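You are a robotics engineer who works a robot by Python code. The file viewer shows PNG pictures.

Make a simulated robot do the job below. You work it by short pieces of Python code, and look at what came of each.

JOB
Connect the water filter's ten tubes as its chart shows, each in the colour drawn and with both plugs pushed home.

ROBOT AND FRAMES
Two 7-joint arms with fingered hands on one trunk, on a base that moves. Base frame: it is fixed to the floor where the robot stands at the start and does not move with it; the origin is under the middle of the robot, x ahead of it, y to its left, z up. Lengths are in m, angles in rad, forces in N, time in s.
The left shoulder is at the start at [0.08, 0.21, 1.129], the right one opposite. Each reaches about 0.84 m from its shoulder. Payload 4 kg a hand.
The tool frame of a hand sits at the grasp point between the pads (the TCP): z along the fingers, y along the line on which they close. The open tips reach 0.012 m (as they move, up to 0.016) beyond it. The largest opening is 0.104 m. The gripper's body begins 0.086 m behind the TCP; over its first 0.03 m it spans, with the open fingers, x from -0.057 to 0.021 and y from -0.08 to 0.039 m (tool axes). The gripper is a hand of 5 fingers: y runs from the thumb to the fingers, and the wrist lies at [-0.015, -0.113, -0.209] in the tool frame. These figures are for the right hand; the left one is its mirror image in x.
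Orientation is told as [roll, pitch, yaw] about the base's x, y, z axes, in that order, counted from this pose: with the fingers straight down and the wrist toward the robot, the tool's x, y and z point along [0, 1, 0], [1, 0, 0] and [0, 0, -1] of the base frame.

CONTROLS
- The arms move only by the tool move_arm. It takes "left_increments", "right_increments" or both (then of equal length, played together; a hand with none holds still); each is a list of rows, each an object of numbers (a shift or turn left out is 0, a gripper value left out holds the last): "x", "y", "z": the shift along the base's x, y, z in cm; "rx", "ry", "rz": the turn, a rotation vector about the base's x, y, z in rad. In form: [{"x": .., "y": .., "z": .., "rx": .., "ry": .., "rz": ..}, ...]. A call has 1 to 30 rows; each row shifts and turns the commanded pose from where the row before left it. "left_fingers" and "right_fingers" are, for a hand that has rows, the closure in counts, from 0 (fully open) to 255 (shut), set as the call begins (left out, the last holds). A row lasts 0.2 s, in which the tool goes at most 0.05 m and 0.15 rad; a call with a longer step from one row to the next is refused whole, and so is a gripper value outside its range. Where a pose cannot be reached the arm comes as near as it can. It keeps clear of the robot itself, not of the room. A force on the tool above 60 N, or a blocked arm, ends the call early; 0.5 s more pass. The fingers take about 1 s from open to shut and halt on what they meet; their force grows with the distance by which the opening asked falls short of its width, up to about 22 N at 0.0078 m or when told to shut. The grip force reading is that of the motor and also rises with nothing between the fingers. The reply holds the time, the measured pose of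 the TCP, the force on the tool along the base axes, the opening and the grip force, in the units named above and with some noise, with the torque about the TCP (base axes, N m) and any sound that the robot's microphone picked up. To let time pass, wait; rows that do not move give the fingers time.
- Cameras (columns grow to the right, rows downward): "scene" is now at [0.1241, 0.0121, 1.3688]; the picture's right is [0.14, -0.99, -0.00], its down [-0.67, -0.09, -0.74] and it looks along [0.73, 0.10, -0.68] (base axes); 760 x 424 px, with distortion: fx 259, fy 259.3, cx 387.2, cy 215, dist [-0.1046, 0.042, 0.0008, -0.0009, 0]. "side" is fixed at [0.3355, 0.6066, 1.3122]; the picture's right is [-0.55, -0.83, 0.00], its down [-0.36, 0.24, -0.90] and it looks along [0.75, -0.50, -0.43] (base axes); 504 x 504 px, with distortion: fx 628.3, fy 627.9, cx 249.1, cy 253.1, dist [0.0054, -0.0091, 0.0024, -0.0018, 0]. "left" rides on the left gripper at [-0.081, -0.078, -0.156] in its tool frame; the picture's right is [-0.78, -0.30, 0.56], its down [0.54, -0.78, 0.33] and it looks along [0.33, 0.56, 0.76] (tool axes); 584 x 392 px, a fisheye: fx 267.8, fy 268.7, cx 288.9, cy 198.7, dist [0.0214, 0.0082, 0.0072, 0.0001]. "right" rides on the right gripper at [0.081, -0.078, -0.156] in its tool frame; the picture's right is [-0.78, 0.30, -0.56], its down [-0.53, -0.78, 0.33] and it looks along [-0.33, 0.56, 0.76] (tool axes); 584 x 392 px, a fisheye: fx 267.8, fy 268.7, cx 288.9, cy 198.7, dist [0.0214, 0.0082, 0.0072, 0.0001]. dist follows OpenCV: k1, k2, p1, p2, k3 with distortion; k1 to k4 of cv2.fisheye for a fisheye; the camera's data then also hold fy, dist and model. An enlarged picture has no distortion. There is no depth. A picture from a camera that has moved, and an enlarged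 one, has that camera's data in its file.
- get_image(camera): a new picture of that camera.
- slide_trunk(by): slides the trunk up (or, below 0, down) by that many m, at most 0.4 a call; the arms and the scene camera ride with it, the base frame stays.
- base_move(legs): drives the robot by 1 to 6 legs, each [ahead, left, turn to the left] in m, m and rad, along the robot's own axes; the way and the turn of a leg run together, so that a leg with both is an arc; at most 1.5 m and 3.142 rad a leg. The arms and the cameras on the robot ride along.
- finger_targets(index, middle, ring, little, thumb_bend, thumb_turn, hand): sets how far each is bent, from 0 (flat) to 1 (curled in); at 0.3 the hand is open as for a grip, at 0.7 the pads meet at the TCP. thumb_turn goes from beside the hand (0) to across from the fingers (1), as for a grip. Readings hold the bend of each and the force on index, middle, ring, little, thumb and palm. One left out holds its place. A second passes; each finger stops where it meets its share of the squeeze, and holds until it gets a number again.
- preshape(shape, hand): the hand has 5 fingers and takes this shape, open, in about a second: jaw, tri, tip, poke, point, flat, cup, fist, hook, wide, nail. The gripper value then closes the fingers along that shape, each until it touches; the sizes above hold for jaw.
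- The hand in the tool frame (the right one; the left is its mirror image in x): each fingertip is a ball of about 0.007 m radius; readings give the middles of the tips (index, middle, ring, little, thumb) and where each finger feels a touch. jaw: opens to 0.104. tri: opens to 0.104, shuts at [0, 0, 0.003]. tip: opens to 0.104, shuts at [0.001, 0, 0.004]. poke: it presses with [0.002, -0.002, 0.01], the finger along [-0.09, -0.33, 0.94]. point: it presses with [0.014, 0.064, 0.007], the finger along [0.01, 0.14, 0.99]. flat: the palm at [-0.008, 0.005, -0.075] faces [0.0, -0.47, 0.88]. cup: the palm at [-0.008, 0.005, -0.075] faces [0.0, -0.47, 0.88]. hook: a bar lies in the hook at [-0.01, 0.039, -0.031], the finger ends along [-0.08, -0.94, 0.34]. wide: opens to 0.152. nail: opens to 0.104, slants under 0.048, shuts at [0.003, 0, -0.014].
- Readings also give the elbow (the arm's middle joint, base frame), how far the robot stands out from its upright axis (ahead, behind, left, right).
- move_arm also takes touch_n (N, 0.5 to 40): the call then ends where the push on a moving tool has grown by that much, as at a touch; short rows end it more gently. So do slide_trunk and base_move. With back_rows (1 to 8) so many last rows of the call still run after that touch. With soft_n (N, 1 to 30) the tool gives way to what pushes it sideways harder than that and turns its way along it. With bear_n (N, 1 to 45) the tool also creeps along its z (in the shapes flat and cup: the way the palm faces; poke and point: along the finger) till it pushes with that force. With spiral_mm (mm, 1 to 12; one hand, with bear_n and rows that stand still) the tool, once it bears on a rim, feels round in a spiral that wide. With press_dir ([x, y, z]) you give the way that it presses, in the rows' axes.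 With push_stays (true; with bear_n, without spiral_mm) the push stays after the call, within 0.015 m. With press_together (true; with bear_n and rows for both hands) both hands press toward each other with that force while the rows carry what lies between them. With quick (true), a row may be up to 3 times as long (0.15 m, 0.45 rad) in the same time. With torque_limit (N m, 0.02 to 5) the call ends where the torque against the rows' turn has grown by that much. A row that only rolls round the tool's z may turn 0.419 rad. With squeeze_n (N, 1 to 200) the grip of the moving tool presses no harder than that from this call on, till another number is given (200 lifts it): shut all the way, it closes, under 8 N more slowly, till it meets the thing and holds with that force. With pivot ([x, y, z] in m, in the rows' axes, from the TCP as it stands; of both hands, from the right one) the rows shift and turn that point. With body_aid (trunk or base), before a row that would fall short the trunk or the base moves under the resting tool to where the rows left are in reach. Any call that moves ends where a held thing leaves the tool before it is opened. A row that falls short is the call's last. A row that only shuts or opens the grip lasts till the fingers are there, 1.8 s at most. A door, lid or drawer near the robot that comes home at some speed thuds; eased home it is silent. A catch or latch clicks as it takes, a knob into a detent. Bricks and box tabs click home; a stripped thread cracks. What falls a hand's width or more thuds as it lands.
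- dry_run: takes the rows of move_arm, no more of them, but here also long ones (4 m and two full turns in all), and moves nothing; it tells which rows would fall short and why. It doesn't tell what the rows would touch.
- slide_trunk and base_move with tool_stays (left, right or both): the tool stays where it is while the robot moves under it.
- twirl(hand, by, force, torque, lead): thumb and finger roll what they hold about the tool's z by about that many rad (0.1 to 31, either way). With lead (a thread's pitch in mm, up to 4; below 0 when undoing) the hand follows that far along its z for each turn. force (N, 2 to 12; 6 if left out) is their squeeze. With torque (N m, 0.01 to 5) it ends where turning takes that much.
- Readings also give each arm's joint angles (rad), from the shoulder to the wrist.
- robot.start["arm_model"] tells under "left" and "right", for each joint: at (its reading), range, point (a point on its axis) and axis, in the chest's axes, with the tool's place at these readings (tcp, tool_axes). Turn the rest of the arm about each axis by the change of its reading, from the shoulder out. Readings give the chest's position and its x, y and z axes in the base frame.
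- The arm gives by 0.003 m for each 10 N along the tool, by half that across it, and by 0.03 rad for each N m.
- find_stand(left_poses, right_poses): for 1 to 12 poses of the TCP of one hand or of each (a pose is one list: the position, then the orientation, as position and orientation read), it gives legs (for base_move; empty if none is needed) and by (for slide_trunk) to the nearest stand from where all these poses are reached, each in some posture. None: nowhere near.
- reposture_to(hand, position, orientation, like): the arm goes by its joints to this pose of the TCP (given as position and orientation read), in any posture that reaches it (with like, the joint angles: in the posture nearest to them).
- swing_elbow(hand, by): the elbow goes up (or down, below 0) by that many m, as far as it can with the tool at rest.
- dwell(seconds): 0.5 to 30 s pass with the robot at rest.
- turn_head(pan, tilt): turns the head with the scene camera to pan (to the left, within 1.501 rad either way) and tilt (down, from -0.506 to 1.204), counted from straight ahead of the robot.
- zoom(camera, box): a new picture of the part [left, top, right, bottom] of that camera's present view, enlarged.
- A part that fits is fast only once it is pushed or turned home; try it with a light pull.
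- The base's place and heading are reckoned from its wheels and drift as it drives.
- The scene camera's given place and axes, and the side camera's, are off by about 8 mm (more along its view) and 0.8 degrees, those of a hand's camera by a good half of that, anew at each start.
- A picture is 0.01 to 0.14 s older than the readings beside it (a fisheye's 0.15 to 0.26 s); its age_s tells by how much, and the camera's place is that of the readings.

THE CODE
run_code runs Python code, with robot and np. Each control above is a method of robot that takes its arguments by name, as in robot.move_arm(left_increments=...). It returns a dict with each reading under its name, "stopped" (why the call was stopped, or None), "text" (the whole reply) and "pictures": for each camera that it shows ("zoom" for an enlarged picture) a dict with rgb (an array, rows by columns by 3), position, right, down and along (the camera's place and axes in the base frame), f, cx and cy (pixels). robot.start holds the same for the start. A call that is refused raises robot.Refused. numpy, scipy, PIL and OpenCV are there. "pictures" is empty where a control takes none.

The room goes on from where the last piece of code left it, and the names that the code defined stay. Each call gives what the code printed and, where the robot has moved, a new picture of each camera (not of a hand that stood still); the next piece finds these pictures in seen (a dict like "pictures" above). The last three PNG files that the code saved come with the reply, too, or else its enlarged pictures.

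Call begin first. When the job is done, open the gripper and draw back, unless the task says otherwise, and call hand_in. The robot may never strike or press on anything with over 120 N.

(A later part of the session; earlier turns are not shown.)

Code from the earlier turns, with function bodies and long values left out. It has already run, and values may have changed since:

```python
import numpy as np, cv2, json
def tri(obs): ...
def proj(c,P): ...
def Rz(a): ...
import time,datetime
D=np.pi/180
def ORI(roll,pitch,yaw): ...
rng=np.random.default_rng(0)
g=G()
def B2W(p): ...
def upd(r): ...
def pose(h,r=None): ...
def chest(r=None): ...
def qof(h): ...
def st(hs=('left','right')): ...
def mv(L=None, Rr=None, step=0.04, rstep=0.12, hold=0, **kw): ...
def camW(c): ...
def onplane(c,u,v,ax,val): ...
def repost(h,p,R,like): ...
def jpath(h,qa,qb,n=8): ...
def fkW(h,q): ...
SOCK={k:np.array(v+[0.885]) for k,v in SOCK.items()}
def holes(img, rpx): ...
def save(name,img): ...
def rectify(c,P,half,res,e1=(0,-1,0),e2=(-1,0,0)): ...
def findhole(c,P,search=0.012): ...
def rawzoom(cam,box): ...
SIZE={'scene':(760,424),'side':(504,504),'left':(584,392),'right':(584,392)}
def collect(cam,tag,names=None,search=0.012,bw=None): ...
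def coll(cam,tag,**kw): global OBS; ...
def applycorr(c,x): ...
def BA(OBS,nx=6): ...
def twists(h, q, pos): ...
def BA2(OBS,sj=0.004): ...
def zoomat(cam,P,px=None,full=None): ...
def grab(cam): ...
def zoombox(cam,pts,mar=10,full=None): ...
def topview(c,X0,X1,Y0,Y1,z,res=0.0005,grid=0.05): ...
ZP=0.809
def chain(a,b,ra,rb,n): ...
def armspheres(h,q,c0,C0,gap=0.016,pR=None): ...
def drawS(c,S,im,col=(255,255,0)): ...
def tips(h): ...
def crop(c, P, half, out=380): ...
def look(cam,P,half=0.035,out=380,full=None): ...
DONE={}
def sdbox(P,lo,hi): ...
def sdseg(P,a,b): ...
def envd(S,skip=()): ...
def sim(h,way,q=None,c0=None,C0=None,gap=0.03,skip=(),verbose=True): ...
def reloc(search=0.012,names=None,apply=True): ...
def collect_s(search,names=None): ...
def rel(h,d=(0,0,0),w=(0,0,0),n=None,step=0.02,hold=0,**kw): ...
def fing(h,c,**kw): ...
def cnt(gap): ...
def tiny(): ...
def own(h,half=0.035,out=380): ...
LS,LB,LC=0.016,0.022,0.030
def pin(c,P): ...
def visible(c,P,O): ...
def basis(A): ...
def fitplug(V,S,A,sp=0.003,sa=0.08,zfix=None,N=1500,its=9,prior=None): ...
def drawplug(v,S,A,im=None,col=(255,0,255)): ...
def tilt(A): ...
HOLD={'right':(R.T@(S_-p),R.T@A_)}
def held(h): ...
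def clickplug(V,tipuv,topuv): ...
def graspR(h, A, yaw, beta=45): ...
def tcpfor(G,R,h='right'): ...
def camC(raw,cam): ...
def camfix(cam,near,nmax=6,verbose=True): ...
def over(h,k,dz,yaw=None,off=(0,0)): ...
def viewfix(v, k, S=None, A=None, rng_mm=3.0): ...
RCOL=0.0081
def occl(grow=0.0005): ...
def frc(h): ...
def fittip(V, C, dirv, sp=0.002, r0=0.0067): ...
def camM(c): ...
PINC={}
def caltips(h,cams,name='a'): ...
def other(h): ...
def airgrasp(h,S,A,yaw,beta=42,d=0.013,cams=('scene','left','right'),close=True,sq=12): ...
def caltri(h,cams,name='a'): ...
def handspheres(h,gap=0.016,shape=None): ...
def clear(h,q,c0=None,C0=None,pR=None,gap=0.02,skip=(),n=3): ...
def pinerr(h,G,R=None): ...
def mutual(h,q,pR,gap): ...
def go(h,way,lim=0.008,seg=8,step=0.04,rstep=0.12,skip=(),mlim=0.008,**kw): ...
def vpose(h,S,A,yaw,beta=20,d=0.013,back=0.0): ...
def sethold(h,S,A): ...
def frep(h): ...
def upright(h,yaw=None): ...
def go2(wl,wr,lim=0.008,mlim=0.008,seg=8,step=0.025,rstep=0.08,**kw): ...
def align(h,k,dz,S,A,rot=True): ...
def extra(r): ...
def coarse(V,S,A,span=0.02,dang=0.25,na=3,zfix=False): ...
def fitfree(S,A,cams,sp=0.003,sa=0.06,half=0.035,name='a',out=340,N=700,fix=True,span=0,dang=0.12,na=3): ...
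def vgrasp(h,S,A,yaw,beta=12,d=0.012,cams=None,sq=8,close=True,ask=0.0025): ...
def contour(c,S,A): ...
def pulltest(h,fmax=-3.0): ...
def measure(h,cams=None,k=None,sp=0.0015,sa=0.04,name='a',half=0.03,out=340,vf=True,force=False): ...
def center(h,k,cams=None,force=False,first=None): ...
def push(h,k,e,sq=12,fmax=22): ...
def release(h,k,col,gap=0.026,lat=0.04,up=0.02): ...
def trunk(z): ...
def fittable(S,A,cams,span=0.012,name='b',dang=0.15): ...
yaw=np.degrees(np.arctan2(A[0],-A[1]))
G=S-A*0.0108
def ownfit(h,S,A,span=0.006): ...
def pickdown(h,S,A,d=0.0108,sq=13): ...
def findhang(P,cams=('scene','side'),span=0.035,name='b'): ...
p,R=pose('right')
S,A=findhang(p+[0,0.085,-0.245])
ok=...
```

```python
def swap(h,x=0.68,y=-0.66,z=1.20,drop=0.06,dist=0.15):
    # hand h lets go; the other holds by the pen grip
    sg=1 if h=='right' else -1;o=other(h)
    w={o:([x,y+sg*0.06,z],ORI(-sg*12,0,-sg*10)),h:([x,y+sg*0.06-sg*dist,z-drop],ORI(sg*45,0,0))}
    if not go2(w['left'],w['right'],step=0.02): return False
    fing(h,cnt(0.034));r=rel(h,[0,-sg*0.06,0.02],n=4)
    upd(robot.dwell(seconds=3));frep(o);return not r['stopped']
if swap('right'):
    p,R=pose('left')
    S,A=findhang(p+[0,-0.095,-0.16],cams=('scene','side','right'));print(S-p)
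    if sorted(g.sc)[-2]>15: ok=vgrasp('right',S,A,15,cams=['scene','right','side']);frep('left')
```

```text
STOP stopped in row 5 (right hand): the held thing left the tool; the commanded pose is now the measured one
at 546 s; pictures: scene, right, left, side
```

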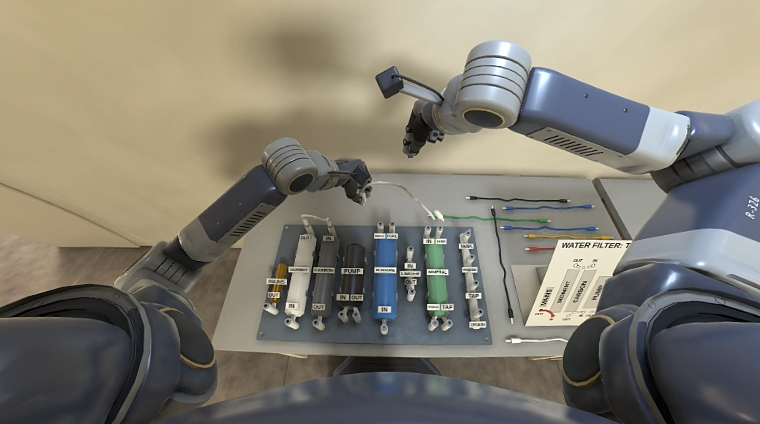

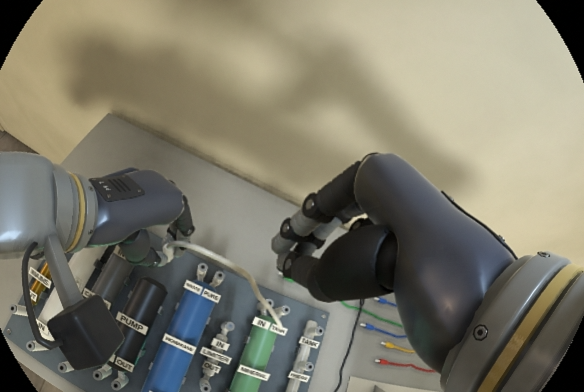

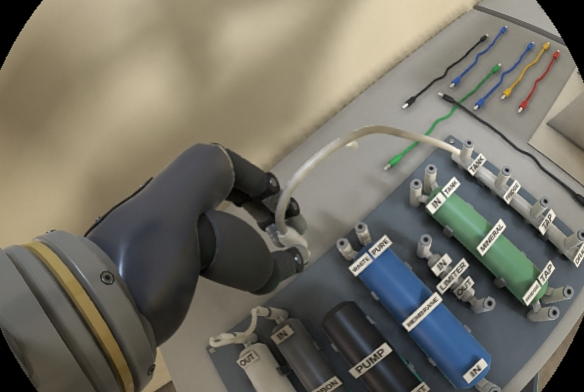

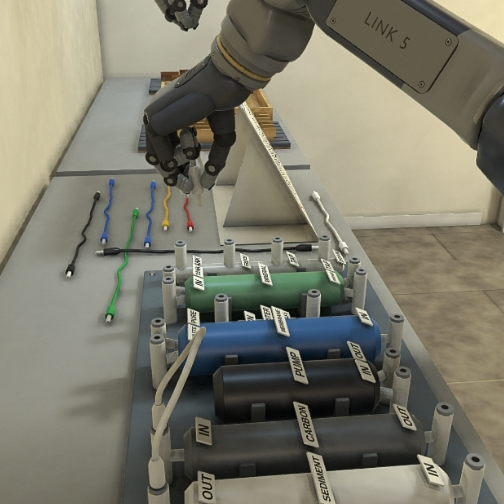

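```python
fing('right',cnt(0.034))
go2(([0.68,-0.60,1.20],ORI(-12,0,-10)),([0.68,-0.83,1.17],ORI(30,0,10)));r=upd(robot.dwell(seconds=3));frep('left')
p,R=pose('left')
S,A=findhang(p+[0,-0.095,-0.16],cams=('scene','side','right'));print(S-p)
if sorted(g.sc)[-2]>15: ok=vgrasp('right',S,A,15,cams=['scene','right','side']);frep('left')
```

```text
gap 0.0082 grip 7.6 [3.2, 4.4, 6.2] [[-0.0088, 0.0093, 0.003], [0.0084, 0.0081, 0.0035], [-0.001, -0.0114, 0.0029]] [0.69, 0.7, 1.0, 1.0, 0.66, 1.0]
free [ 0.7137 -0.6763  1.0588] moved [32.5 18.1 16.3] axis [ 0.028 -0.028 -0.999] [18.0, 13.6, 0.4] t 558.0
[ 0.0325 -0.0769 -0.1437]
at 558 s; pictures: scene, right, left, side, b.png
```

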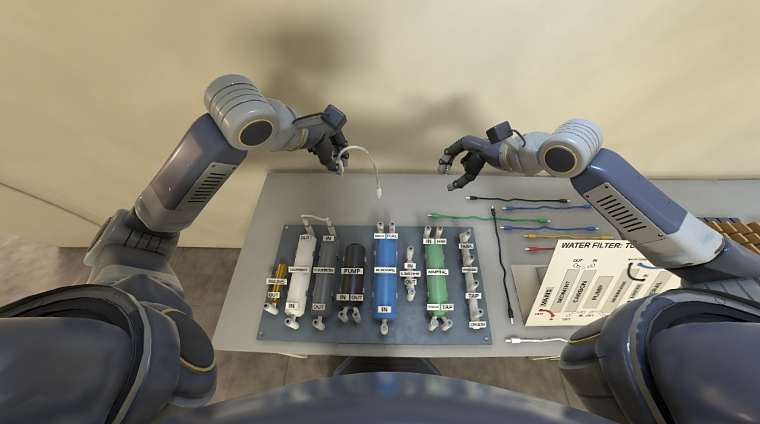

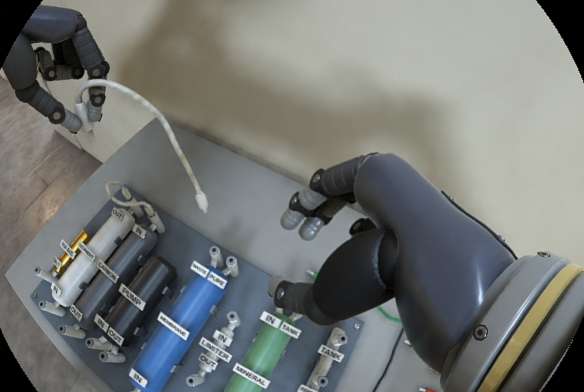

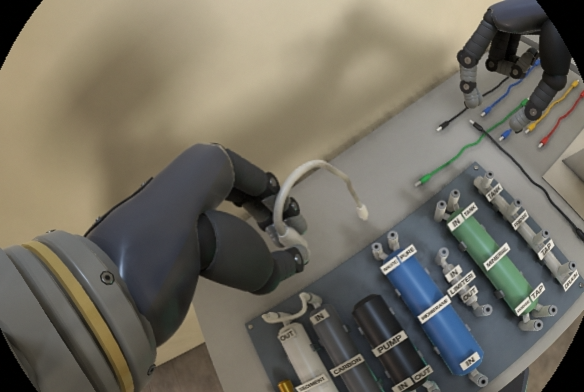

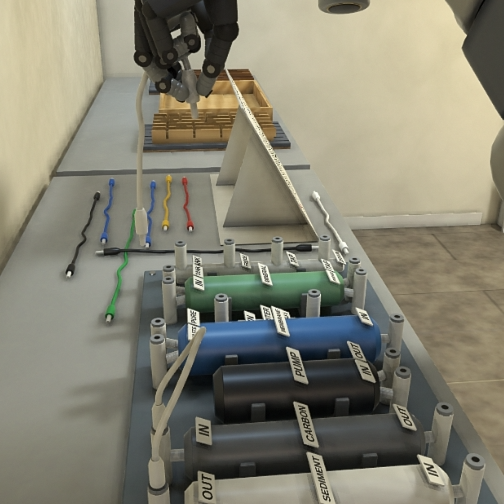

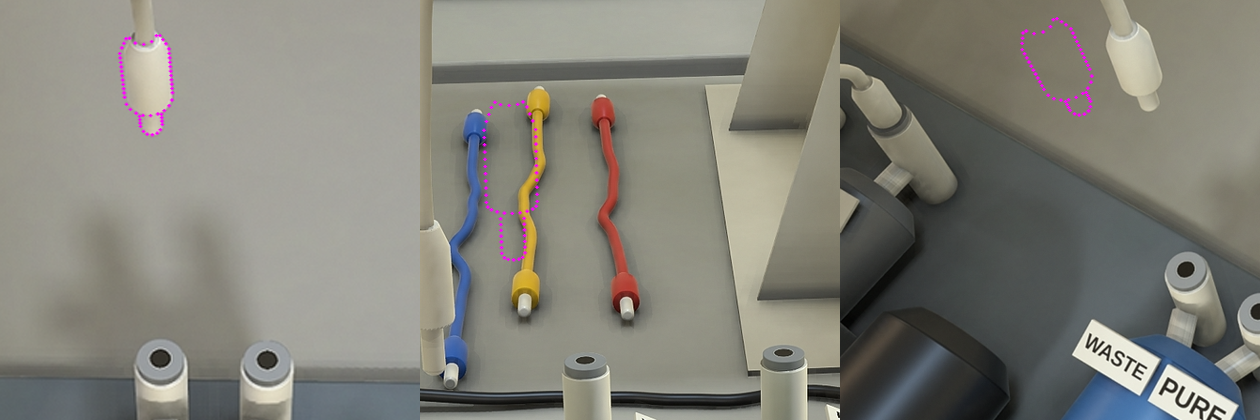

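```python
def click(**kw): 
    p,e=tri([(camC(seen[c],c),*uv) for c,uv in kw.items()]);print('click',p,e);return p
P=click(scene=(379,194),side=(141,232))
S,A=findhang(P,cams=('scene','side','right'),span=0.015)
if sorted(g.sc)[-2]>15: ok=vgrasp('right',S,A,15,cams=['scene','right','side']);frep('left')
```

```text
click [ 0.739  -0.6749  1.0261] [0.0002, 0.0002]
free [ 0.738  -0.6752  1.0258] moved [-1.  -0.3 -0.3] axis [ 0.002 -0.024 -1.   ] [24.1, 39.5, 6.0] t 558.0
free [ 0.7374 -0.6742  1.0253] moved [-0.6  1.  -0.5] axis [ 0.003 -0.021 -1.   ] [22.0, 24.3, 38.3] t 559.6
free [ 0.7369 -0.6735  1.0244] moved [-0.5  0.6 -0.9] axis [-0.    -0.007 -1.   ] [8.7, 14.3, 34.4] t 561.4
  G-pinch in tool mm [0.7 0.5 1.1]
  gap 0.0083 grip 7.3 [2.1, 1.5, 3.3] [[0.0092, 0.0102, 0.0041], [-0.0096, 0.0102, 0.0036], [0.0002, -0.0111, 0.0013]] [0.67, 0.68, 0.96, 0.97, 0.66, 1.0]
  gap 0.0072 grip 7.8 [3.8, 2.9, 6.0] [[0.0083, 0.0089, 0.0042], [-0.009, 0.0089, 0.003], [0.0, -0.01, 0.002]] [0.68, 0.69, 1.0, 1.0, 0.67, 1.0]

 right moved [-0.4 -0.8  0.6] tilt [-5.3  2.3] inhand [ 0.1 -2.1 15.1] [-0.13 -0.08  0.99] {'scene': 10.6, 'right': 9.8, 'side': 23.9} [ 0.7372 -0.6708  1.0081] t 564.7
  gap 0.0082 grip 8.4 [3.3, 4.5, 6.1] [[-0.0088, 0.0093, 0.003], [0.0084, 0.0081, 0.0035], [-0.001, -0.0114, 0.0029]] [0.69, 0.7, 1.0, 1.0, 0.66, 1.0]
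at 565 s; pictures: scene, right, side, b.png, a.png
```

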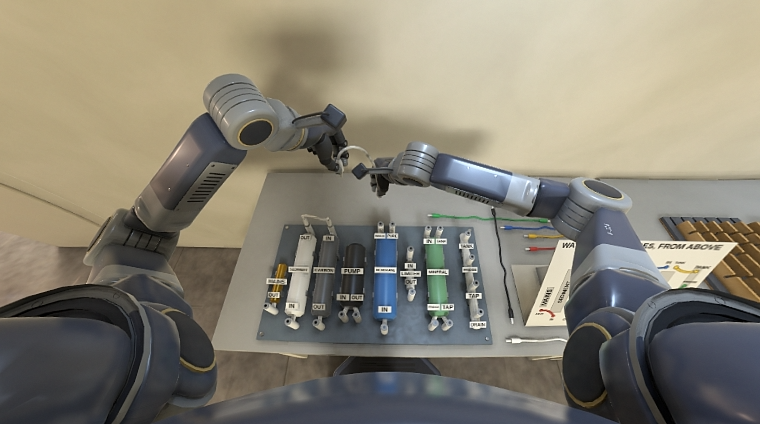

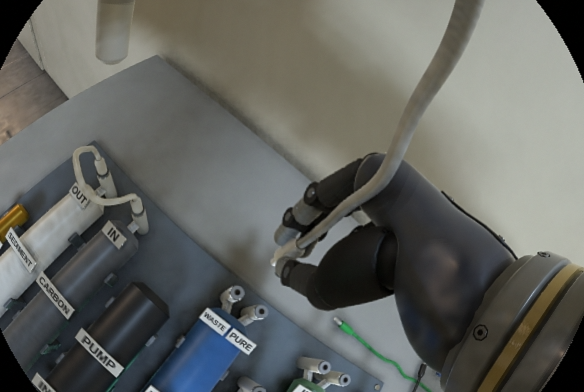

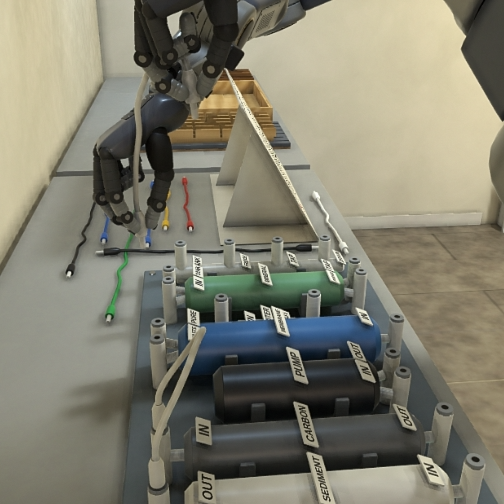

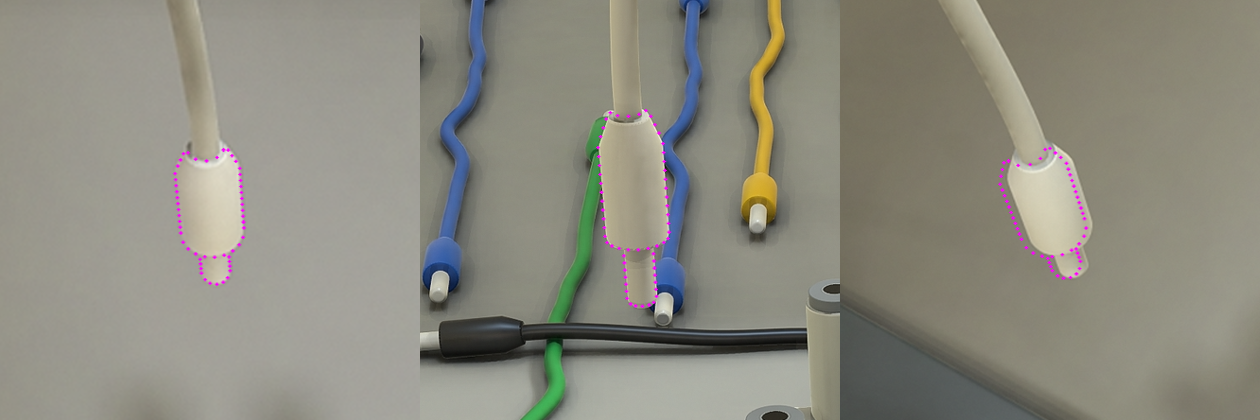

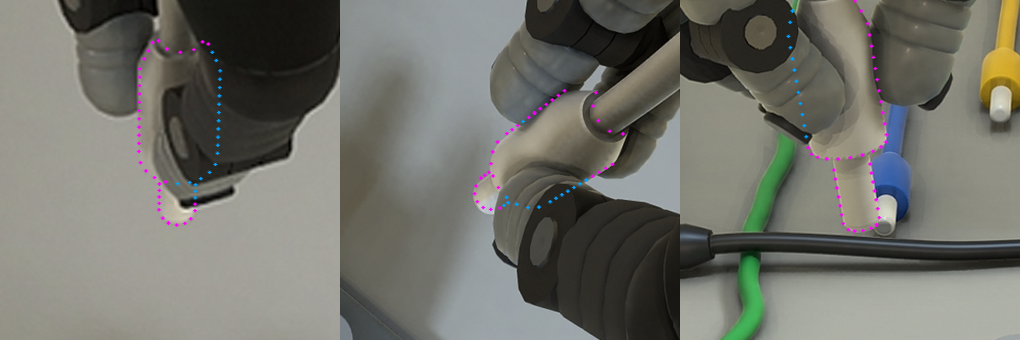

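```python
def drive(X,Y):
    x,y,th=g.r['robot x, y, heading'];p=B2W([x,y,0]);d=np.array([X,Y,0])-p;a=th-g.th;d=Rz(-a)@d
    r=upd(robot.base_move(legs=[[float(d[0]),float(d[1]),float(-a)]]))
    if r['stopped']: print('STOP',r['stopped'])
    g.fix={};x,y,th=g.r['robot x, y, heading'];print('robot',B2W([x,y,0]),round((th-g.th)/D,2))
def reloc(search=0.012,apply=True,cams=('scene',)):
    O=occl(0.002);o=[]
    for cam in cams:
        fs=grab(cam);W,H=SIZE[cam]
        ks=[k for k in SOCK if k not in DONE and (SOCK[k]-fs['position'])@fs['along']>0.05 and 15<proj(fs,SOCK[k])[0][0]<W-15 and 15<proj(fs,SOCK[k])[0][1]<H-15]
        for grp in ([k for k in ks if SOCK[k][1]>-0.70],[k for k in ks if SOCK[k][1]<=-0.70]):
            if not grp: continue
            z=zoombox(cam,[SOCK[k] for k in grp],mar=18,full=fs)
            for k in grp:
                f=findhole(z,SOCK[k],search)
                if f and f[2]>0.9 and 0.003<f[3]<0.0041: o.append((f[0],SOCK[k]))
    if len(o)<2: print('reloc: too few',len(o));return False
    A=np.array([x[0] for x in o])[:,:2];B=np.array([x[1] for x in o])[:,:2]
    for it in range(2):
        a0=A.mean(0);b0=B.mean(0);aa=A-a0;bb=B-b0
        th=np.arctan2((aa[:,0]*bb[:,1]-aa[:,1]*bb[:,0]).sum(),(aa*bb).sum()+0.002);M=Rz(th)[:2,:2];t=b0-M@a0
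        e=np.linalg.norm(A@M.T+t-B,axis=1);keep=e<max(0.001,2.5*np.median(e));A=A[keep];B=B[keep]
    print('reloc n',len(A),'shift mm',((b0-a0)*1000).round(1),'deg',round(th/D,2),'res',(e.mean()*1000).round(2))
    if apply: g.th-=th;g.t=np.r_[M@g.t[:2]+t,0];g.fix={}
    return True
ok=go2(([0.68,-0.57,1.17],upright('left',-25)),([0.72,-0.70,1.06],upright('right',25)))
ok=ok and go2(([0.70,-0.575,1.10],upright('left',-30)),([0.70,-0.72,1.10],upright('right',30)))
if ok:
    drive(0.04,-0.56);reloc(0.016);st();frep('left');frep('right')
    sim('right',[over('right','pumI',0.04,30),over('right','pumI',-0.016,30)],gap=0.008);sim('left',[over('left','carO',0.06,-30,(0,0.075)),over('left','carO',-0.016,-30)],gap=0.008)
tiny()
```

```text
robot [ 0.0498 -0.5568  0.    ] 0.16
reloc n 14 shift mm [ 1.5 -0.8] deg 0.01 res 0.18
L [ 0.537  -0.4371  1.0989] [ -8.4  -3.8 -29.8] F [ 0.7  0.2 -0.6] gap 0.0082 grip 8.1 q [ 0.98  0.92 -1.31  1.88  0.98 -1.23  0.22] elb [ 0.24 -0.15  1.17]
R [ 0.5359 -0.5795  1.0976] [ 7.7 -4.6 29.4] F [0.4 0.4 0.6] gap 0.0065 grip 7.9 q [ 0.66  1.32 -1.64  1.85  0.88 -0.96  0.85] elb [ 0.34 -0.97  1.28]
  gap 0.0082 grip 8.1 [3.3, 4.1, 5.9] [[-0.0088, 0.0093, 0.003], [0.0084, 0.0081, 0.0035], [-0.001, -0.0114, 0.0029]] [0.69, 0.7, 1.0, 1.0, 0.66, 1.0]
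  gap 0.0065 grip 7.9 [4.7, 2.8, 5.4] [[0.0089, 0.0105, 0.0039], [-0.009, 0.0089, 0.003], [0.0002, -0.0109, 0.0033]] [0.68, 0.69, 1.0, 1.0, 0.67, 1.0]
r [ 0.452 -0.58   0.955] ok [ 0.85  0.93 -2.04  1.87  0.29 -0.83  1.01] elb [ 0.28 -0.97  1.19] [('tips-sock', 0.058), ('tips-cart', 0.07), ('hand-sock', 0.075)]
r [ 0.452 -0.58   0.899] ok [ 0.87  0.83 -2.11  1.71  0.17 -0.7   1.03] elb [ 0.27 -0.96  1.17] [('tips-sock', 0.004), ('tips-cart', 0.014), ('hand-sock', 0.024)]
l [ 0.43  -0.437  0.973] ok [ 1.67  0.63 -2.07  2.02  0.67 -0.94  0.05] elb [ 0.1  -0.17  1.13] [('tips-sock', 0.076), ('tips-cart', 0.088), ('hand-sock', 0.093)]
l [ 0.43  -0.512  0.897] ok [ 1.64  0.4  -2.26  1.78  0.36 -0.79  0.15] elb [ 0.11 -0.22  1.09] [('tips-sock', 0.002), ('tips-cart', 0.013), ('hand-sock', 0.022)]
at 570 s; pictures: scene, right, left, side
```

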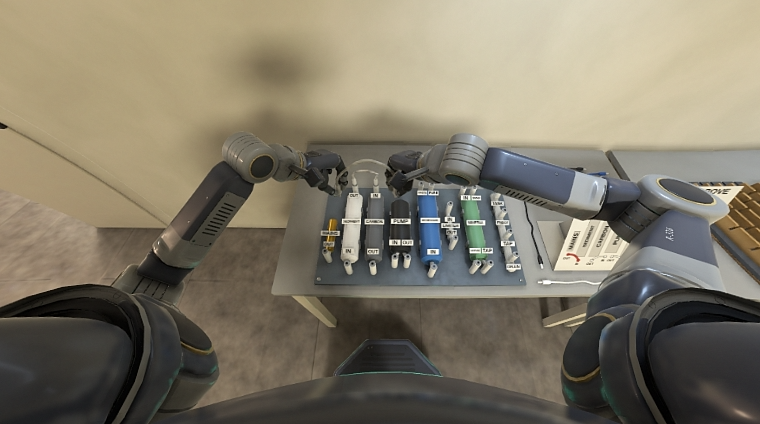

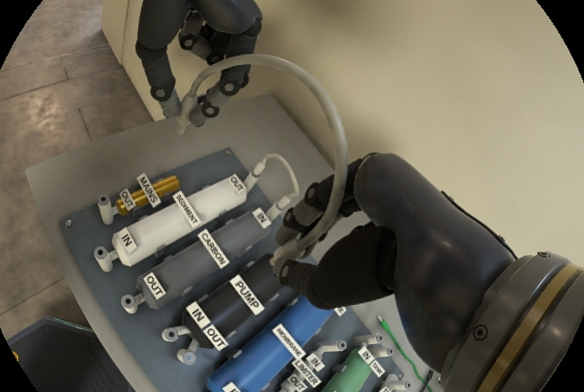

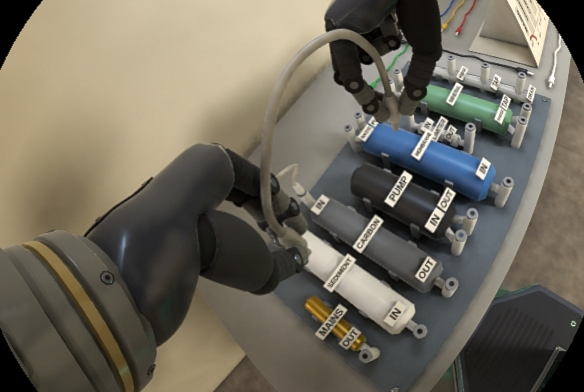

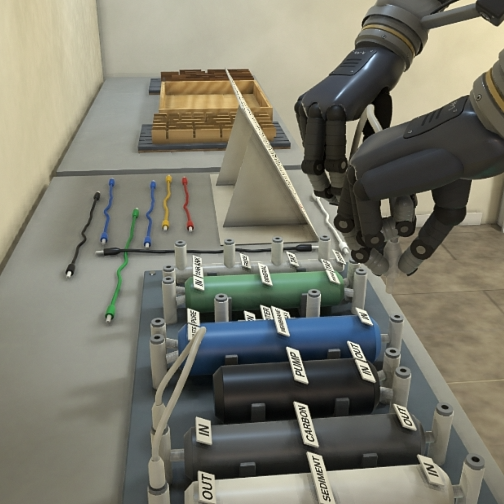

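```python
def insert(h,k,cams=None,force=False):
    if not go(h,over(h,k,0.009),step=0.01,lim=0.002): return False
    e=center(h,k,cams,force=force)
    if e is None: return False
    return push(h,k,e)
measure('right',sp=0.002,sa=0.08,name=None);measure('left',sp=0.002,sa=0.08,name=None)
ok=go2(over('left','carO',0.04,-30,(0,0.075)),over('right','pumI',0.04,30))
ok=ok and insert('right','pumI')
if ok: ok=release('right','pumI','white')
st();frep('left')
```

```text
right moved [-0.9  1.5  0.1] tilt [0.9 1.8] inhand [ 1.8 -2.1 15.2] [-0.11 -0.05  0.99] {'scene': 15.5, 'right': 14.5, 'left': 18.4} [ 0.5335 -0.5761  1.0667] t 569.0

 left moved [-2.7  1.6 -0.2] tilt [-1.9 -0.3] inhand [ 0.6 -5.2 13.5] [ 0.12 -0.09  0.99] {'scene': 22.3, 'left': 18.7, 'right': 9.6, 'side': 13.4} [ 0.5321 -0.4363  1.0692] t 569.0
 vf scene [ 0.3 -0. ]; vf right [-0.5 -0.2]; vf left [0.1 0.1]; vf side [0.  0.1];
 right moved [ 2.6 -1.4  1.9] tilt [ 0.7 -1.4] inhand [-0.5 -0.5 13.1] [-0.14 -0.05  0.99] {'scene': 6.5, 'right': 16.2, 'left': 24.7, 'side': 17.3} ('tip-hole mm', array([ 1.6, -0.5, 10.1])) t 573.9
 vf scene [-0.3 -0.4]; vf right [-0.6 -0. ]; vf left [-0.   0.2]; vf side [0.1 0.1];
 right moved [-0.4 -0.3 -0.4] tilt [ 0.8 -0.7] inhand [-0.6 -1.  13.4] [-0.16 -0.04  0.99] {'scene': 6.8, 'right': 16.5, 'left': 26.5, 'side': 11.7} ('tip-hole mm', array([ 1.5, -0.5,  2.9])) t 574.4
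STOP stopped in row 4 (right hand): the force on the tool changed by as much as was asked; the commanded pose now lies on the row's line, as far along as the tool got
rim? [ 0.3969 -1.4773  0.5   ] 2.282548831500364e-05
L [ 0.4285 -0.436   0.9536] [ -7.2  -5.6 -29.8] F [-0.   0.1  0.4] gap 0.0084 grip 8.0 q [ 1.67  0.68 -2.17  1.98  0.6  -0.8   0.11] elb [ 0.09 -0.16  1.14]
R [ 0.4502 -0.5802  0.9139] [ 8.2 -2.6 29.6] F [ 0.4 -1.5  0.5] gap 0.0065 grip 7.6 q [ 0.84  0.88 -2.09  1.75  0.27 -0.74  1.01] elb [ 0.27 -0.96  1.18]
STOPPED stopped in row 4 (right hand): the force on the tool changed by as much as was asked; the commanded pose now lies on the row's line, as far along as the tool got
  gap 0.0084 grip 8.0 [3.1, 4.1, 5.8] [[-0.0088, 0.0093, 0.003], [0.0084, 0.0081, 0.0035], [-0.001, -0.0114, 0.0029]] [0.69, 0.7, 1.0, 1.0, 0.66, 1.0]
at 576 s; pictures: scene, right, left, side, a.png
```

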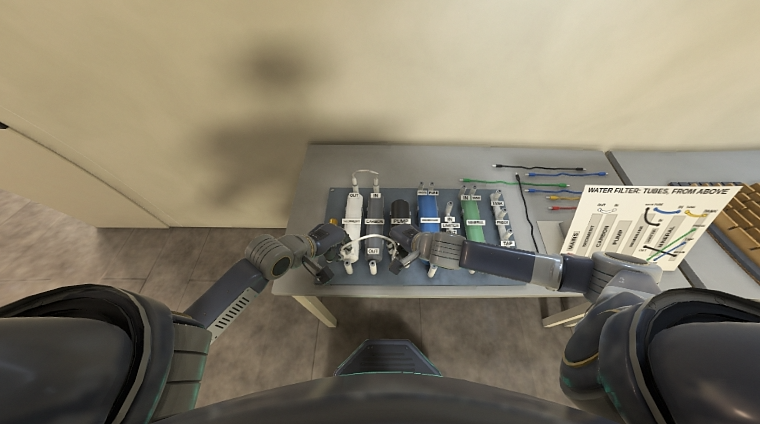

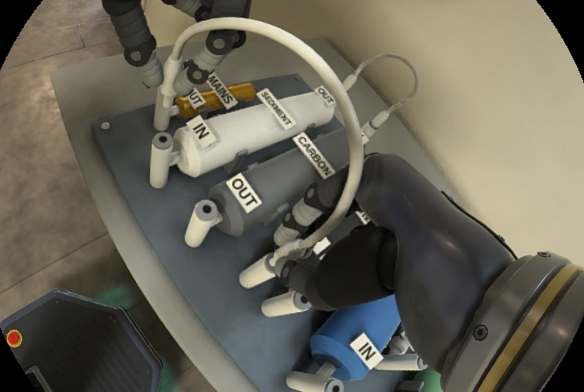

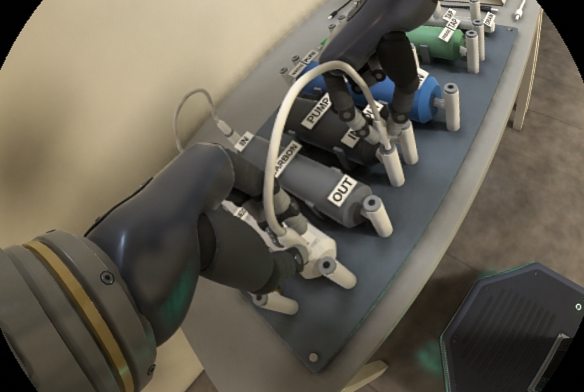

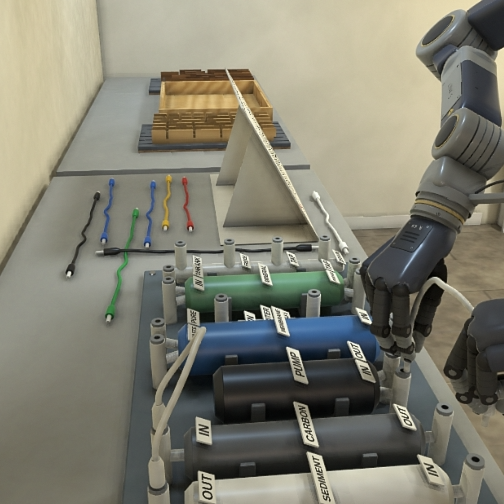

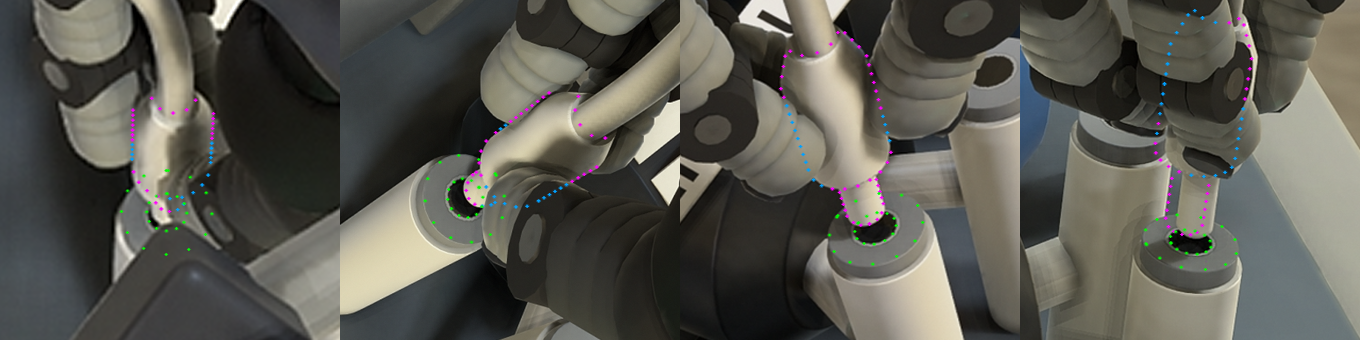

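```python
def fitplug(V,S,A,sp=0.003,sa=0.08,zfix=None,N=700,its=8,prior=None,starts=5):
    S=np.array(S,float);A=np.array(A,float);A/=np.linalg.norm(A);e1,e2=basis(A);O=occl()
    labs=[cv2.cvtColor(v['rgb'],cv2.COLOR_RGB2LAB).astype(np.float32) for v in V]
    sp=np.ones(3)*sp;s0=np.r_[sp,sa,sa];cache={}
    def un(x):   # x[:3] shifts the stem's tip
        a=A+x[:,3:4]*e1+x[:,4:5]*e2
        if zfix is not None: a[:,2]=0
        a/=np.linalg.norm(a,axis=1,keepdims=True);s=S+A*0.004+x[:,:3]-a*0.004
        if zfix is not None: s[:,2]=zfix
        return s,a
    ws=[]
    for v in V:
        P,T,OK,Wt=contour(v,S[None],A[None]);Wt=np.where(Wt==1.3,2.0,Wt);ws.append(OK[0]*visible(v,P[0],O)*Wt)
    def score(x,smm):
        s,a=un(x);parts=[]
        for j,(v,lab) in enumerate(zip(V,labs)):
            if (j,smm) not in cache:
                sg=smm*1e-3*v['f']/((S-v['position'])@v['along']);b=cv2.GaussianBlur(lab,(0,0),sg)
                cache[j,smm]=(cv2.Sobel(b,cv2.CV_32F,1,0)*sg/8*2.5,cv2.Sobel(b,cv2.CV_32F,0,1)*sg/8*2.5)
            gx,gy=cache[j,smm];m=ws[j]>0
            if not m.any(): parts.append(np.zeros(len(x)));continue
            P,T,OK,Wt=contour(v,s,a);P=P[:,m];T=T[:,m]
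            uv,_=pin(v,P);t=pin(v,P+T*1e-3)[0]-uv;t=(t/(np.linalg.norm(t,axis=-1,keepdims=True)+1e-12)).astype(np.float32)
            uv=uv.astype(np.float32);X=cv2.remap(gx,uv[...,0],uv[...,1],1);Y=cv2.remap(gy,uv[...,0],uv[...,1],1)
            e=np.maximum(np.linalg.norm(-X*t[...,1:]+Y*t[...,:1],axis=-1)-np.linalg.norm(X*t[...,:1]+Y*t[...,1:],axis=-1),0)
            parts.append((e/(e+14))@ws[j][m])
        return sum(parts)-0.35*((x/s0)**2).sum(1),parts
    x=rng.normal(size=(N*6,5))*s0;x[0]=0;sc,_=score(x,0.6);seeds=[]
    for i in np.argsort(-sc)[:300]:
        if all(np.linalg.norm((x[i]-y)[:3])>0.0012 for y in seeds): seeds.append(x[i])
        if len(seeds)>=starts: break
    mus=np.array(seeds);K=len(mus);n=160;Cs=[np.diag(np.r_[[0.0006]*3,0.025,0.025]**2)]*K
    for smm in (0.5,0.4,0.3,0.3,0.25,0.25):
        xs=np.vstack([np.vstack([m[None],rng.multivariate_normal(m,C,n-1)]) for m,C in zip(mus,Cs)]);sc,parts=score(xs,smm)
        for k in range(K):
            i=k*n+np.argsort(-sc[k*n:(k+1)*n])[:14];mus[k]=xs[i].mean(0);Cs[k]=np.cov(xs[i].T)*1.6+np.diag(np.r_[[1.2e-4]*3,0.005,0.005]**2)
    sc,parts=score(mus,0.25);k=sc.argmax();s,a=un(mus[k:k+1])
    return s[0],a[0],[round(float(p[k]),1) for p in parts]
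rel('right',[0,0,0.0035],n=1,hold=1)
t=time.time();S,A=measure('right',None,'pumI',sp=0.002,sa=0.04);print(time.time()-t);frep('right')
```

```text
vf scene [ 1.8 -0.2]; vf right None; vf left [-0.   0.4]; vf side [0.  0.1];
 right moved [-1.4  2.   0. ] tilt [-2.5  0.3] inhand [ 1.8 -1.3 13.7] [-0.12 -0.08  0.99] {'scene': 7.7, 'right': 25.6, 'left': 34.6, 'side': 33.7} ('tip-hole mm', array([-3.2,  1.5,  3.6])) t 577.1
23.475805044174194
  gap 0.0065 grip 7.6 [4.2, 3.0, 5.5] [[0.0091, 0.009, 0.0042], [-0.0089, 0.0091, 0.0038], [0.0003, -0.0101, 0.0017]] [0.68, 0.69, 1.0, 1.0, 0.67, 1.0]
at 577 s; pictures: scene, right, side, a.png
```

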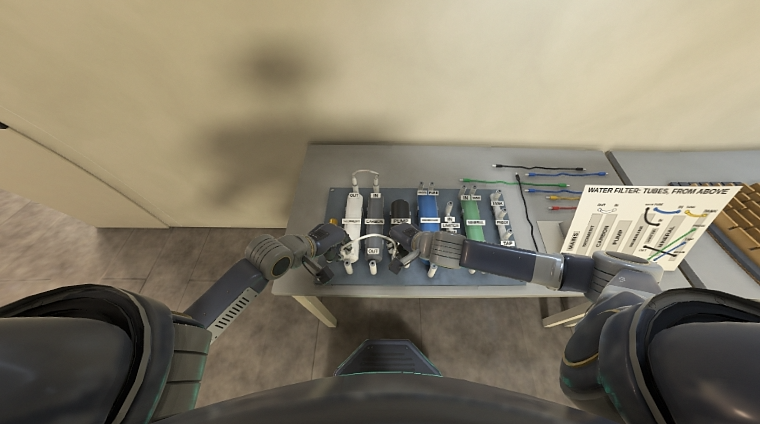

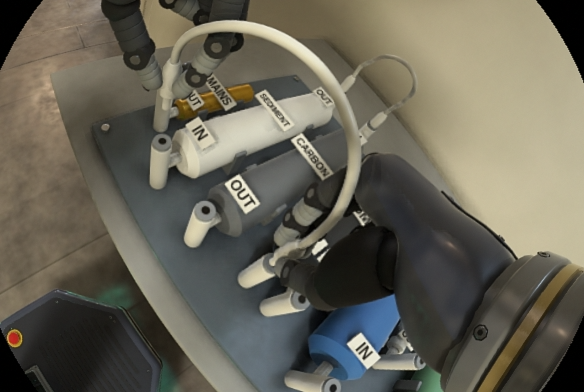

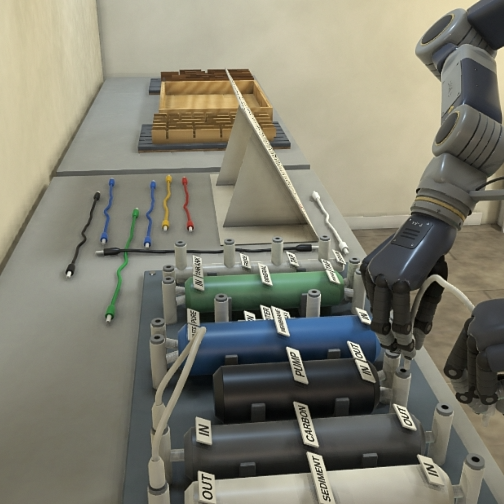

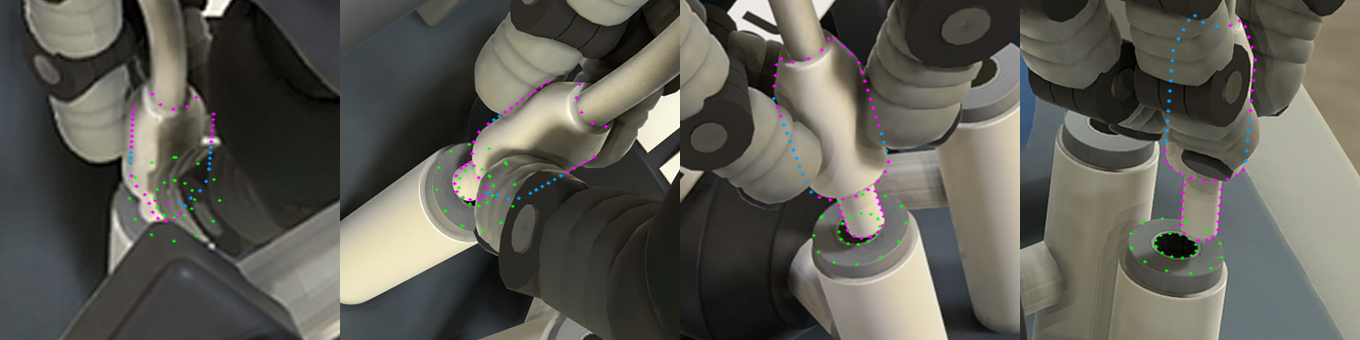

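```python
_viewfix=viewfix
def measure(h,cams=None,k=None,sp=0.0015,sa=0.04,name='a',half=0.03,out=300,vf=True,force=False,minvis=0.25):
    S,A=held(h);cams=cams or ['scene',h,other(h),'side'];V=[];used=[];O=occl();msg=''
    c0,C0=chest();OA=np.vstack([armspheres(x,qof(x),c0,C0)[1]*[1,1,1,0.8] for x in('left','right')]+[O])
    for cam in cams:
        full=grab(cam);u,v=proj(full,S)[0];W,H=SIZE[cam]
        if not(15<u<W-15 and 15<v<H-15) or (S-full['position'])@full['along']<0.05: continue
        vis=visible(full,contour(full,S[None],A[None])[0][0],OA if cam in('scene','side') else O)
        if vis.mean()<minvis and not force: continue
        if cam!='side' and not(cam in g.fix and g.fix[cam][0] is not None and np.linalg.norm(robot.get_image(camera=cam)['pictures'][cam]['position']-g.fix[cam][0])<0.0004): full=camfix(cam,SOCK[k] if k else S,nmax=4,verbose=False)
        v=look(cam,S+A*0.004,half,out,full=full)
        if vf and k and np.linalg.norm(S-SOCK[k])<0.04:
            v2,of=viewfix(v,k,S,A,rng_mm=3.0 if (cam in('left','right') and cam not in g.fix) else 0.7 if cam in('scene','side') else 1.2);v=v2;msg+=' %s%s'%(cam[0:2],of)
        V.append(v);used.append(cam)
    S1,A1,sc=fitplug(V,S,A,sp,sa);p,R=pose(h);HOLD[h]=(R.T@(S1-p),R.T@A1);tip=S1+A1*LS;g.sc=sc
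    print(h,'tilt',tilt(A1),'inhand',(HOLD[h][0]*1000).round(1),HOLD[h][1].round(2),dict(zip(used,sc)),('tip-hole mm',((tip-SOCK[k])*1000).round(1)) if k else tip,msg)
    ims=[]
    for v in V:
        im=drawplug(v,S1,A1)
        if k:
            for rr in (0.0036,RCOL):
                for u,w in pin(v,SOCK[k]+rr*np.array([[np.cos(a),np.sin(a),0] for a in np.arange(0,6.28,0.52)]))[0]: cv2.circle(im,(int(u*16),int(w*16)),14,(0,255,0),-1,cv2.LINE_AA,4)
        ims.append(im)
    if name: save(name,np.hstack(ims))
    g.V=V;g.ims=ims
    return S1,A1
def center(h,k,cams=None,force=False,first=None):
    S,A=first or measure(h,cams,k,sp=0.002,sa=0.06,name='a',force=force)
    for it in range(4):
        if len(g.sc)<2 or sorted(g.sc)[-2]<13: print('poor');return None
        align(h,k,0.003,S,A)
        S,A=measure(h,cams,k,sp=0.0015,sa=0.035,name='a',force=force);e=S+A*LS-SOCK[k]
        if np.linalg.norm(e[:2])<0.0012 and np.abs(tilt(A)).max()<2.5 and sorted(g.sc)[-2]>=13: return e
    return None
e=center('right','pumI',first=(S,A))
ok=e is not None and push('right','pumI',e)
if ok: ok=release('right','pumI','white')
st();frep('left')
```

```text
right tilt [-0.7  0.6] inhand [ 1.6 -0.2 14.5] [-0.11 -0.09  0.99] {'scene': 14.5, 'right': 27.8, 'left': 35.2, 'side': 33.9} ('tip-hole mm', array([-0.7,  0.2,  3. ]))  sc[-0.1  0.3] ri[-0.5  0. ] le[0.3 0.1] si[0.1 0.1]
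  push 4.2:2.3 5.7:4.0 8.1:3.0 8.9:6.1 10.4:7.7 11.1:10.6 14.2:13.0 16.2:13.2 19.5:10.6 SNAP [-2.3  0.1 10.6]
  gap 0.0058 grip 9.6 [7.1, 4.9, 10.6] [[0.0085, 0.0078, 0.0041], [-0.0097, 0.0069, 0.0034], [0.0006, -0.0102, 0.0017]] [0.69, 0.7, 1.0, 1.0, 0.67, 1.0]
  pull: F [-1.9  1.9 -3.9] z 0.8963 z0 0.8963
  open [0.0, 0.0, 0.0, 0.1, 0.0, 0.0] [-0.5  0.4  0.2]
L [ 0.4279 -0.4367  0.9544] [ -7.2  -5.6 -29.8] F [ 0.7 -1.1 -0.1] gap 0.0084 grip 8.2 q [ 1.67  0.68 -2.17  1.98  0.6  -0.8   0.11] elb [ 0.09 -0.15  1.13]
R [ 0.4725 -0.6134  0.9268] [ 6.6 -4.4 29.9] F [-0.6  0.1  0.1] gap 0.0269 grip 0.1 q [ 0.92  0.98 -2.1   1.77  0.32 -0.66  0.97] elb [ 0.27 -0.98  1.2 ]
  gap 0.0084 grip 8.2 [3.0, 4.0, 5.8] [[-0.0088, 0.0093, 0.003], [0.0084, 0.0081, 0.0035], [-0.001, -0.0114, 0.0029]] [0.69, 0.7, 1.0, 1.0, 0.66, 1.0]
at 597 s; pictures: scene, right, side, a.png
```

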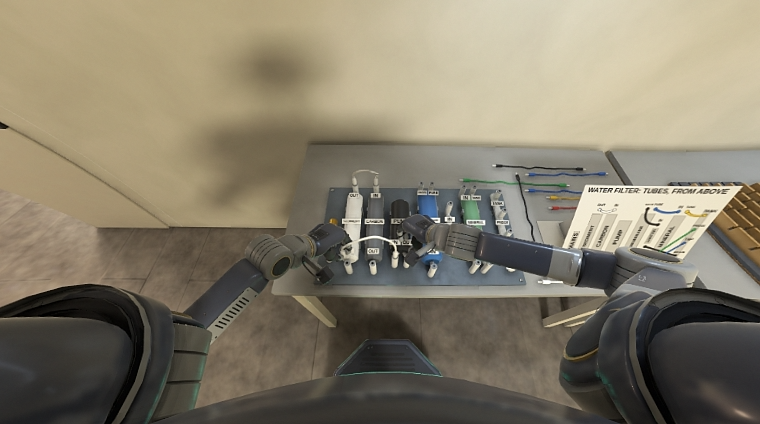

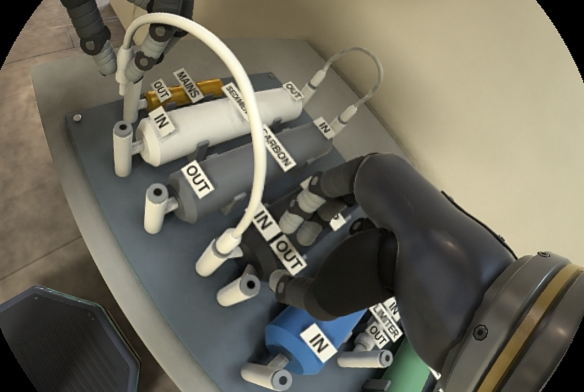

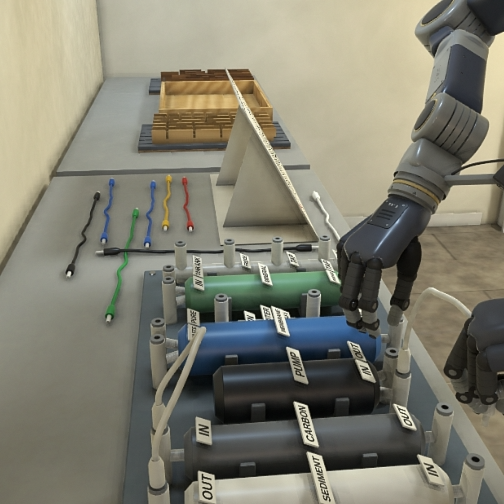

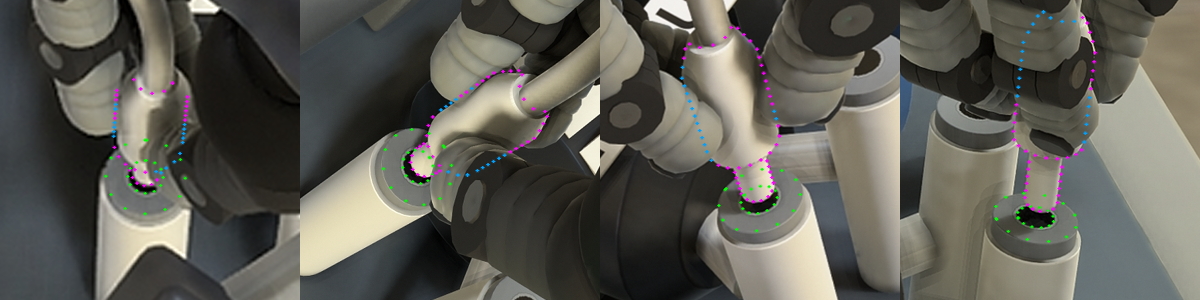

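```python
def push(h,k,e,sq=13,fmax=22):
    rel(h,[-e[0],-e[1],0],n=1);z0=pose(h)[0][2]-e[2]
    r=rel(h,[0,0,-e[2]-0.003],n=4,hold=3,touch_n=3.5)
    if r['stopped'] or frc(h)[2]>3: print('rim?',frc(h),pose(h)[0][2]-z0);return False
    log=[]
    for i in range(16):
        r=rel(h,[0,0,-0.003],n=1,hold=2,squeeze_n=sq);F=frc(h);dep=(z0-pose(h)[0][2])*1000;ff=r[h+'_finger forces']
        log.append('%.1f:%.1f'%(dep,F[2]))
        if any('snap' in x for x in extra(r)): print('  push',' '.join(log),'SNAP',F.round(1));frep(h);return True
        if extra(r): print(extra(r))
        if r['stopped'] or F[2]>fmax or (dep<3.5 and F[2]>6) or dep>22 or np.linalg.norm(F[:2])>6 or ff[4]<3: break
    print('  push',' '.join(log),'NO SNAP',F.round(1));frep(h);return False
go('right',([0.46,-0.68,0.97],ORI(10,-5,30)))
ok=go('left',over('left','carO',0.03,-30),step=0.02) and insert('left','carO')
if ok: ok=release('left','carO','white')
st()
```

```text
left tilt [ 0.4 -1.2] inhand [ 2.  -1.5  9.7] [ 0.11 -0.08  0.99] {'scene': 9.0, 'left': 23.5, 'right': 34.2, 'side': 9.1} ('tip-hole mm', array([ 4.7, -2.9, 12. ]))  sc[0.3 0.3] le[ 0.2 -0.1] ri[0.  0.3] si[0.1 0. ]
left tilt [-1.2 -0.3] inhand [-0.9 -2.1 12.9] [ 0.09 -0.09  0.99] {'scene': 15.7, 'left': 21.9, 'right': 26.4, 'side': 21.4} ('tip-hole mm', array([-0.5, -1.3,  0.2]))  scNone le[ 0.4 -0.1] riNone si[0.3 0.1]
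left tilt [0.  0.3] inhand [ 0.1 -1.1 12.9] [ 0.1  -0.09  0.99] {'scene': 20.4, 'left': 31.5, 'right': 35.1, 'side': 22.3} ('tip-hole mm', array([0. , 1.3, 2.7]))  sc[0.4 0.3] le[ 0.3 -0.1] ri[0.3 0.4] si[ 0.1 -0. ]
left tilt [-0.1  0.4] inhand [ 1.4 -1.8 14.4] [ 0.1  -0.09  0.99] {'scene': 18.4, 'left': 32.2, 'right': 31.2, 'side': 18.6} ('tip-hole mm', array([0.2, 0.9, 3.3]))  sc[0.3 0.2] le[0.2 0.1] ri[0.1 0.4] si[0.1 0. ]
  push 4.7:3.3 8.0:3.8 9.1:4.6 10.5:8.2 12.6:11.1 16.0:11.8 SNAP [-1.5  3.4 11.8]
  gap 0.0076 grip 12.8 [6.0, 8.5, 15.4] [[-0.0093, 0.0076, 0.0035], [0.0098, 0.0078, 0.0027], [-0.0008, -0.0099, 0.0023]] [0.7, 0.7, 1.0, 1.0, 0.67, 1.0]
  pull: F [ 0.5  2.  -4.2] z 0.897 z0 0.897
  open [0.0, 0.0, 0.1, 0.0, 0.1, 0.1] [-0.1  1.1  0.1]
L [ 0.4491 -0.4782  0.9303] [ -5.2  -5.2 -29.8] F [-0.  -0.6 -0.3] gap 0.0256 grip 0.1 q [ 1.46  0.56 -2.11  1.87  0.4  -0.82  0.25] elb [ 0.13 -0.18  1.11]
R [ 0.4603 -0.6808  0.9702] [10.1 -5.2 29.7] F [ 0.3  0.7 -0.4] gap 0.0269 grip 0.0 q [ 1.11  1.26 -2.19  1.91  0.53 -0.45  0.92] elb [ 0.24 -1.03  1.28]
at 617 s; pictures: scene, right, left, side, a.png
```

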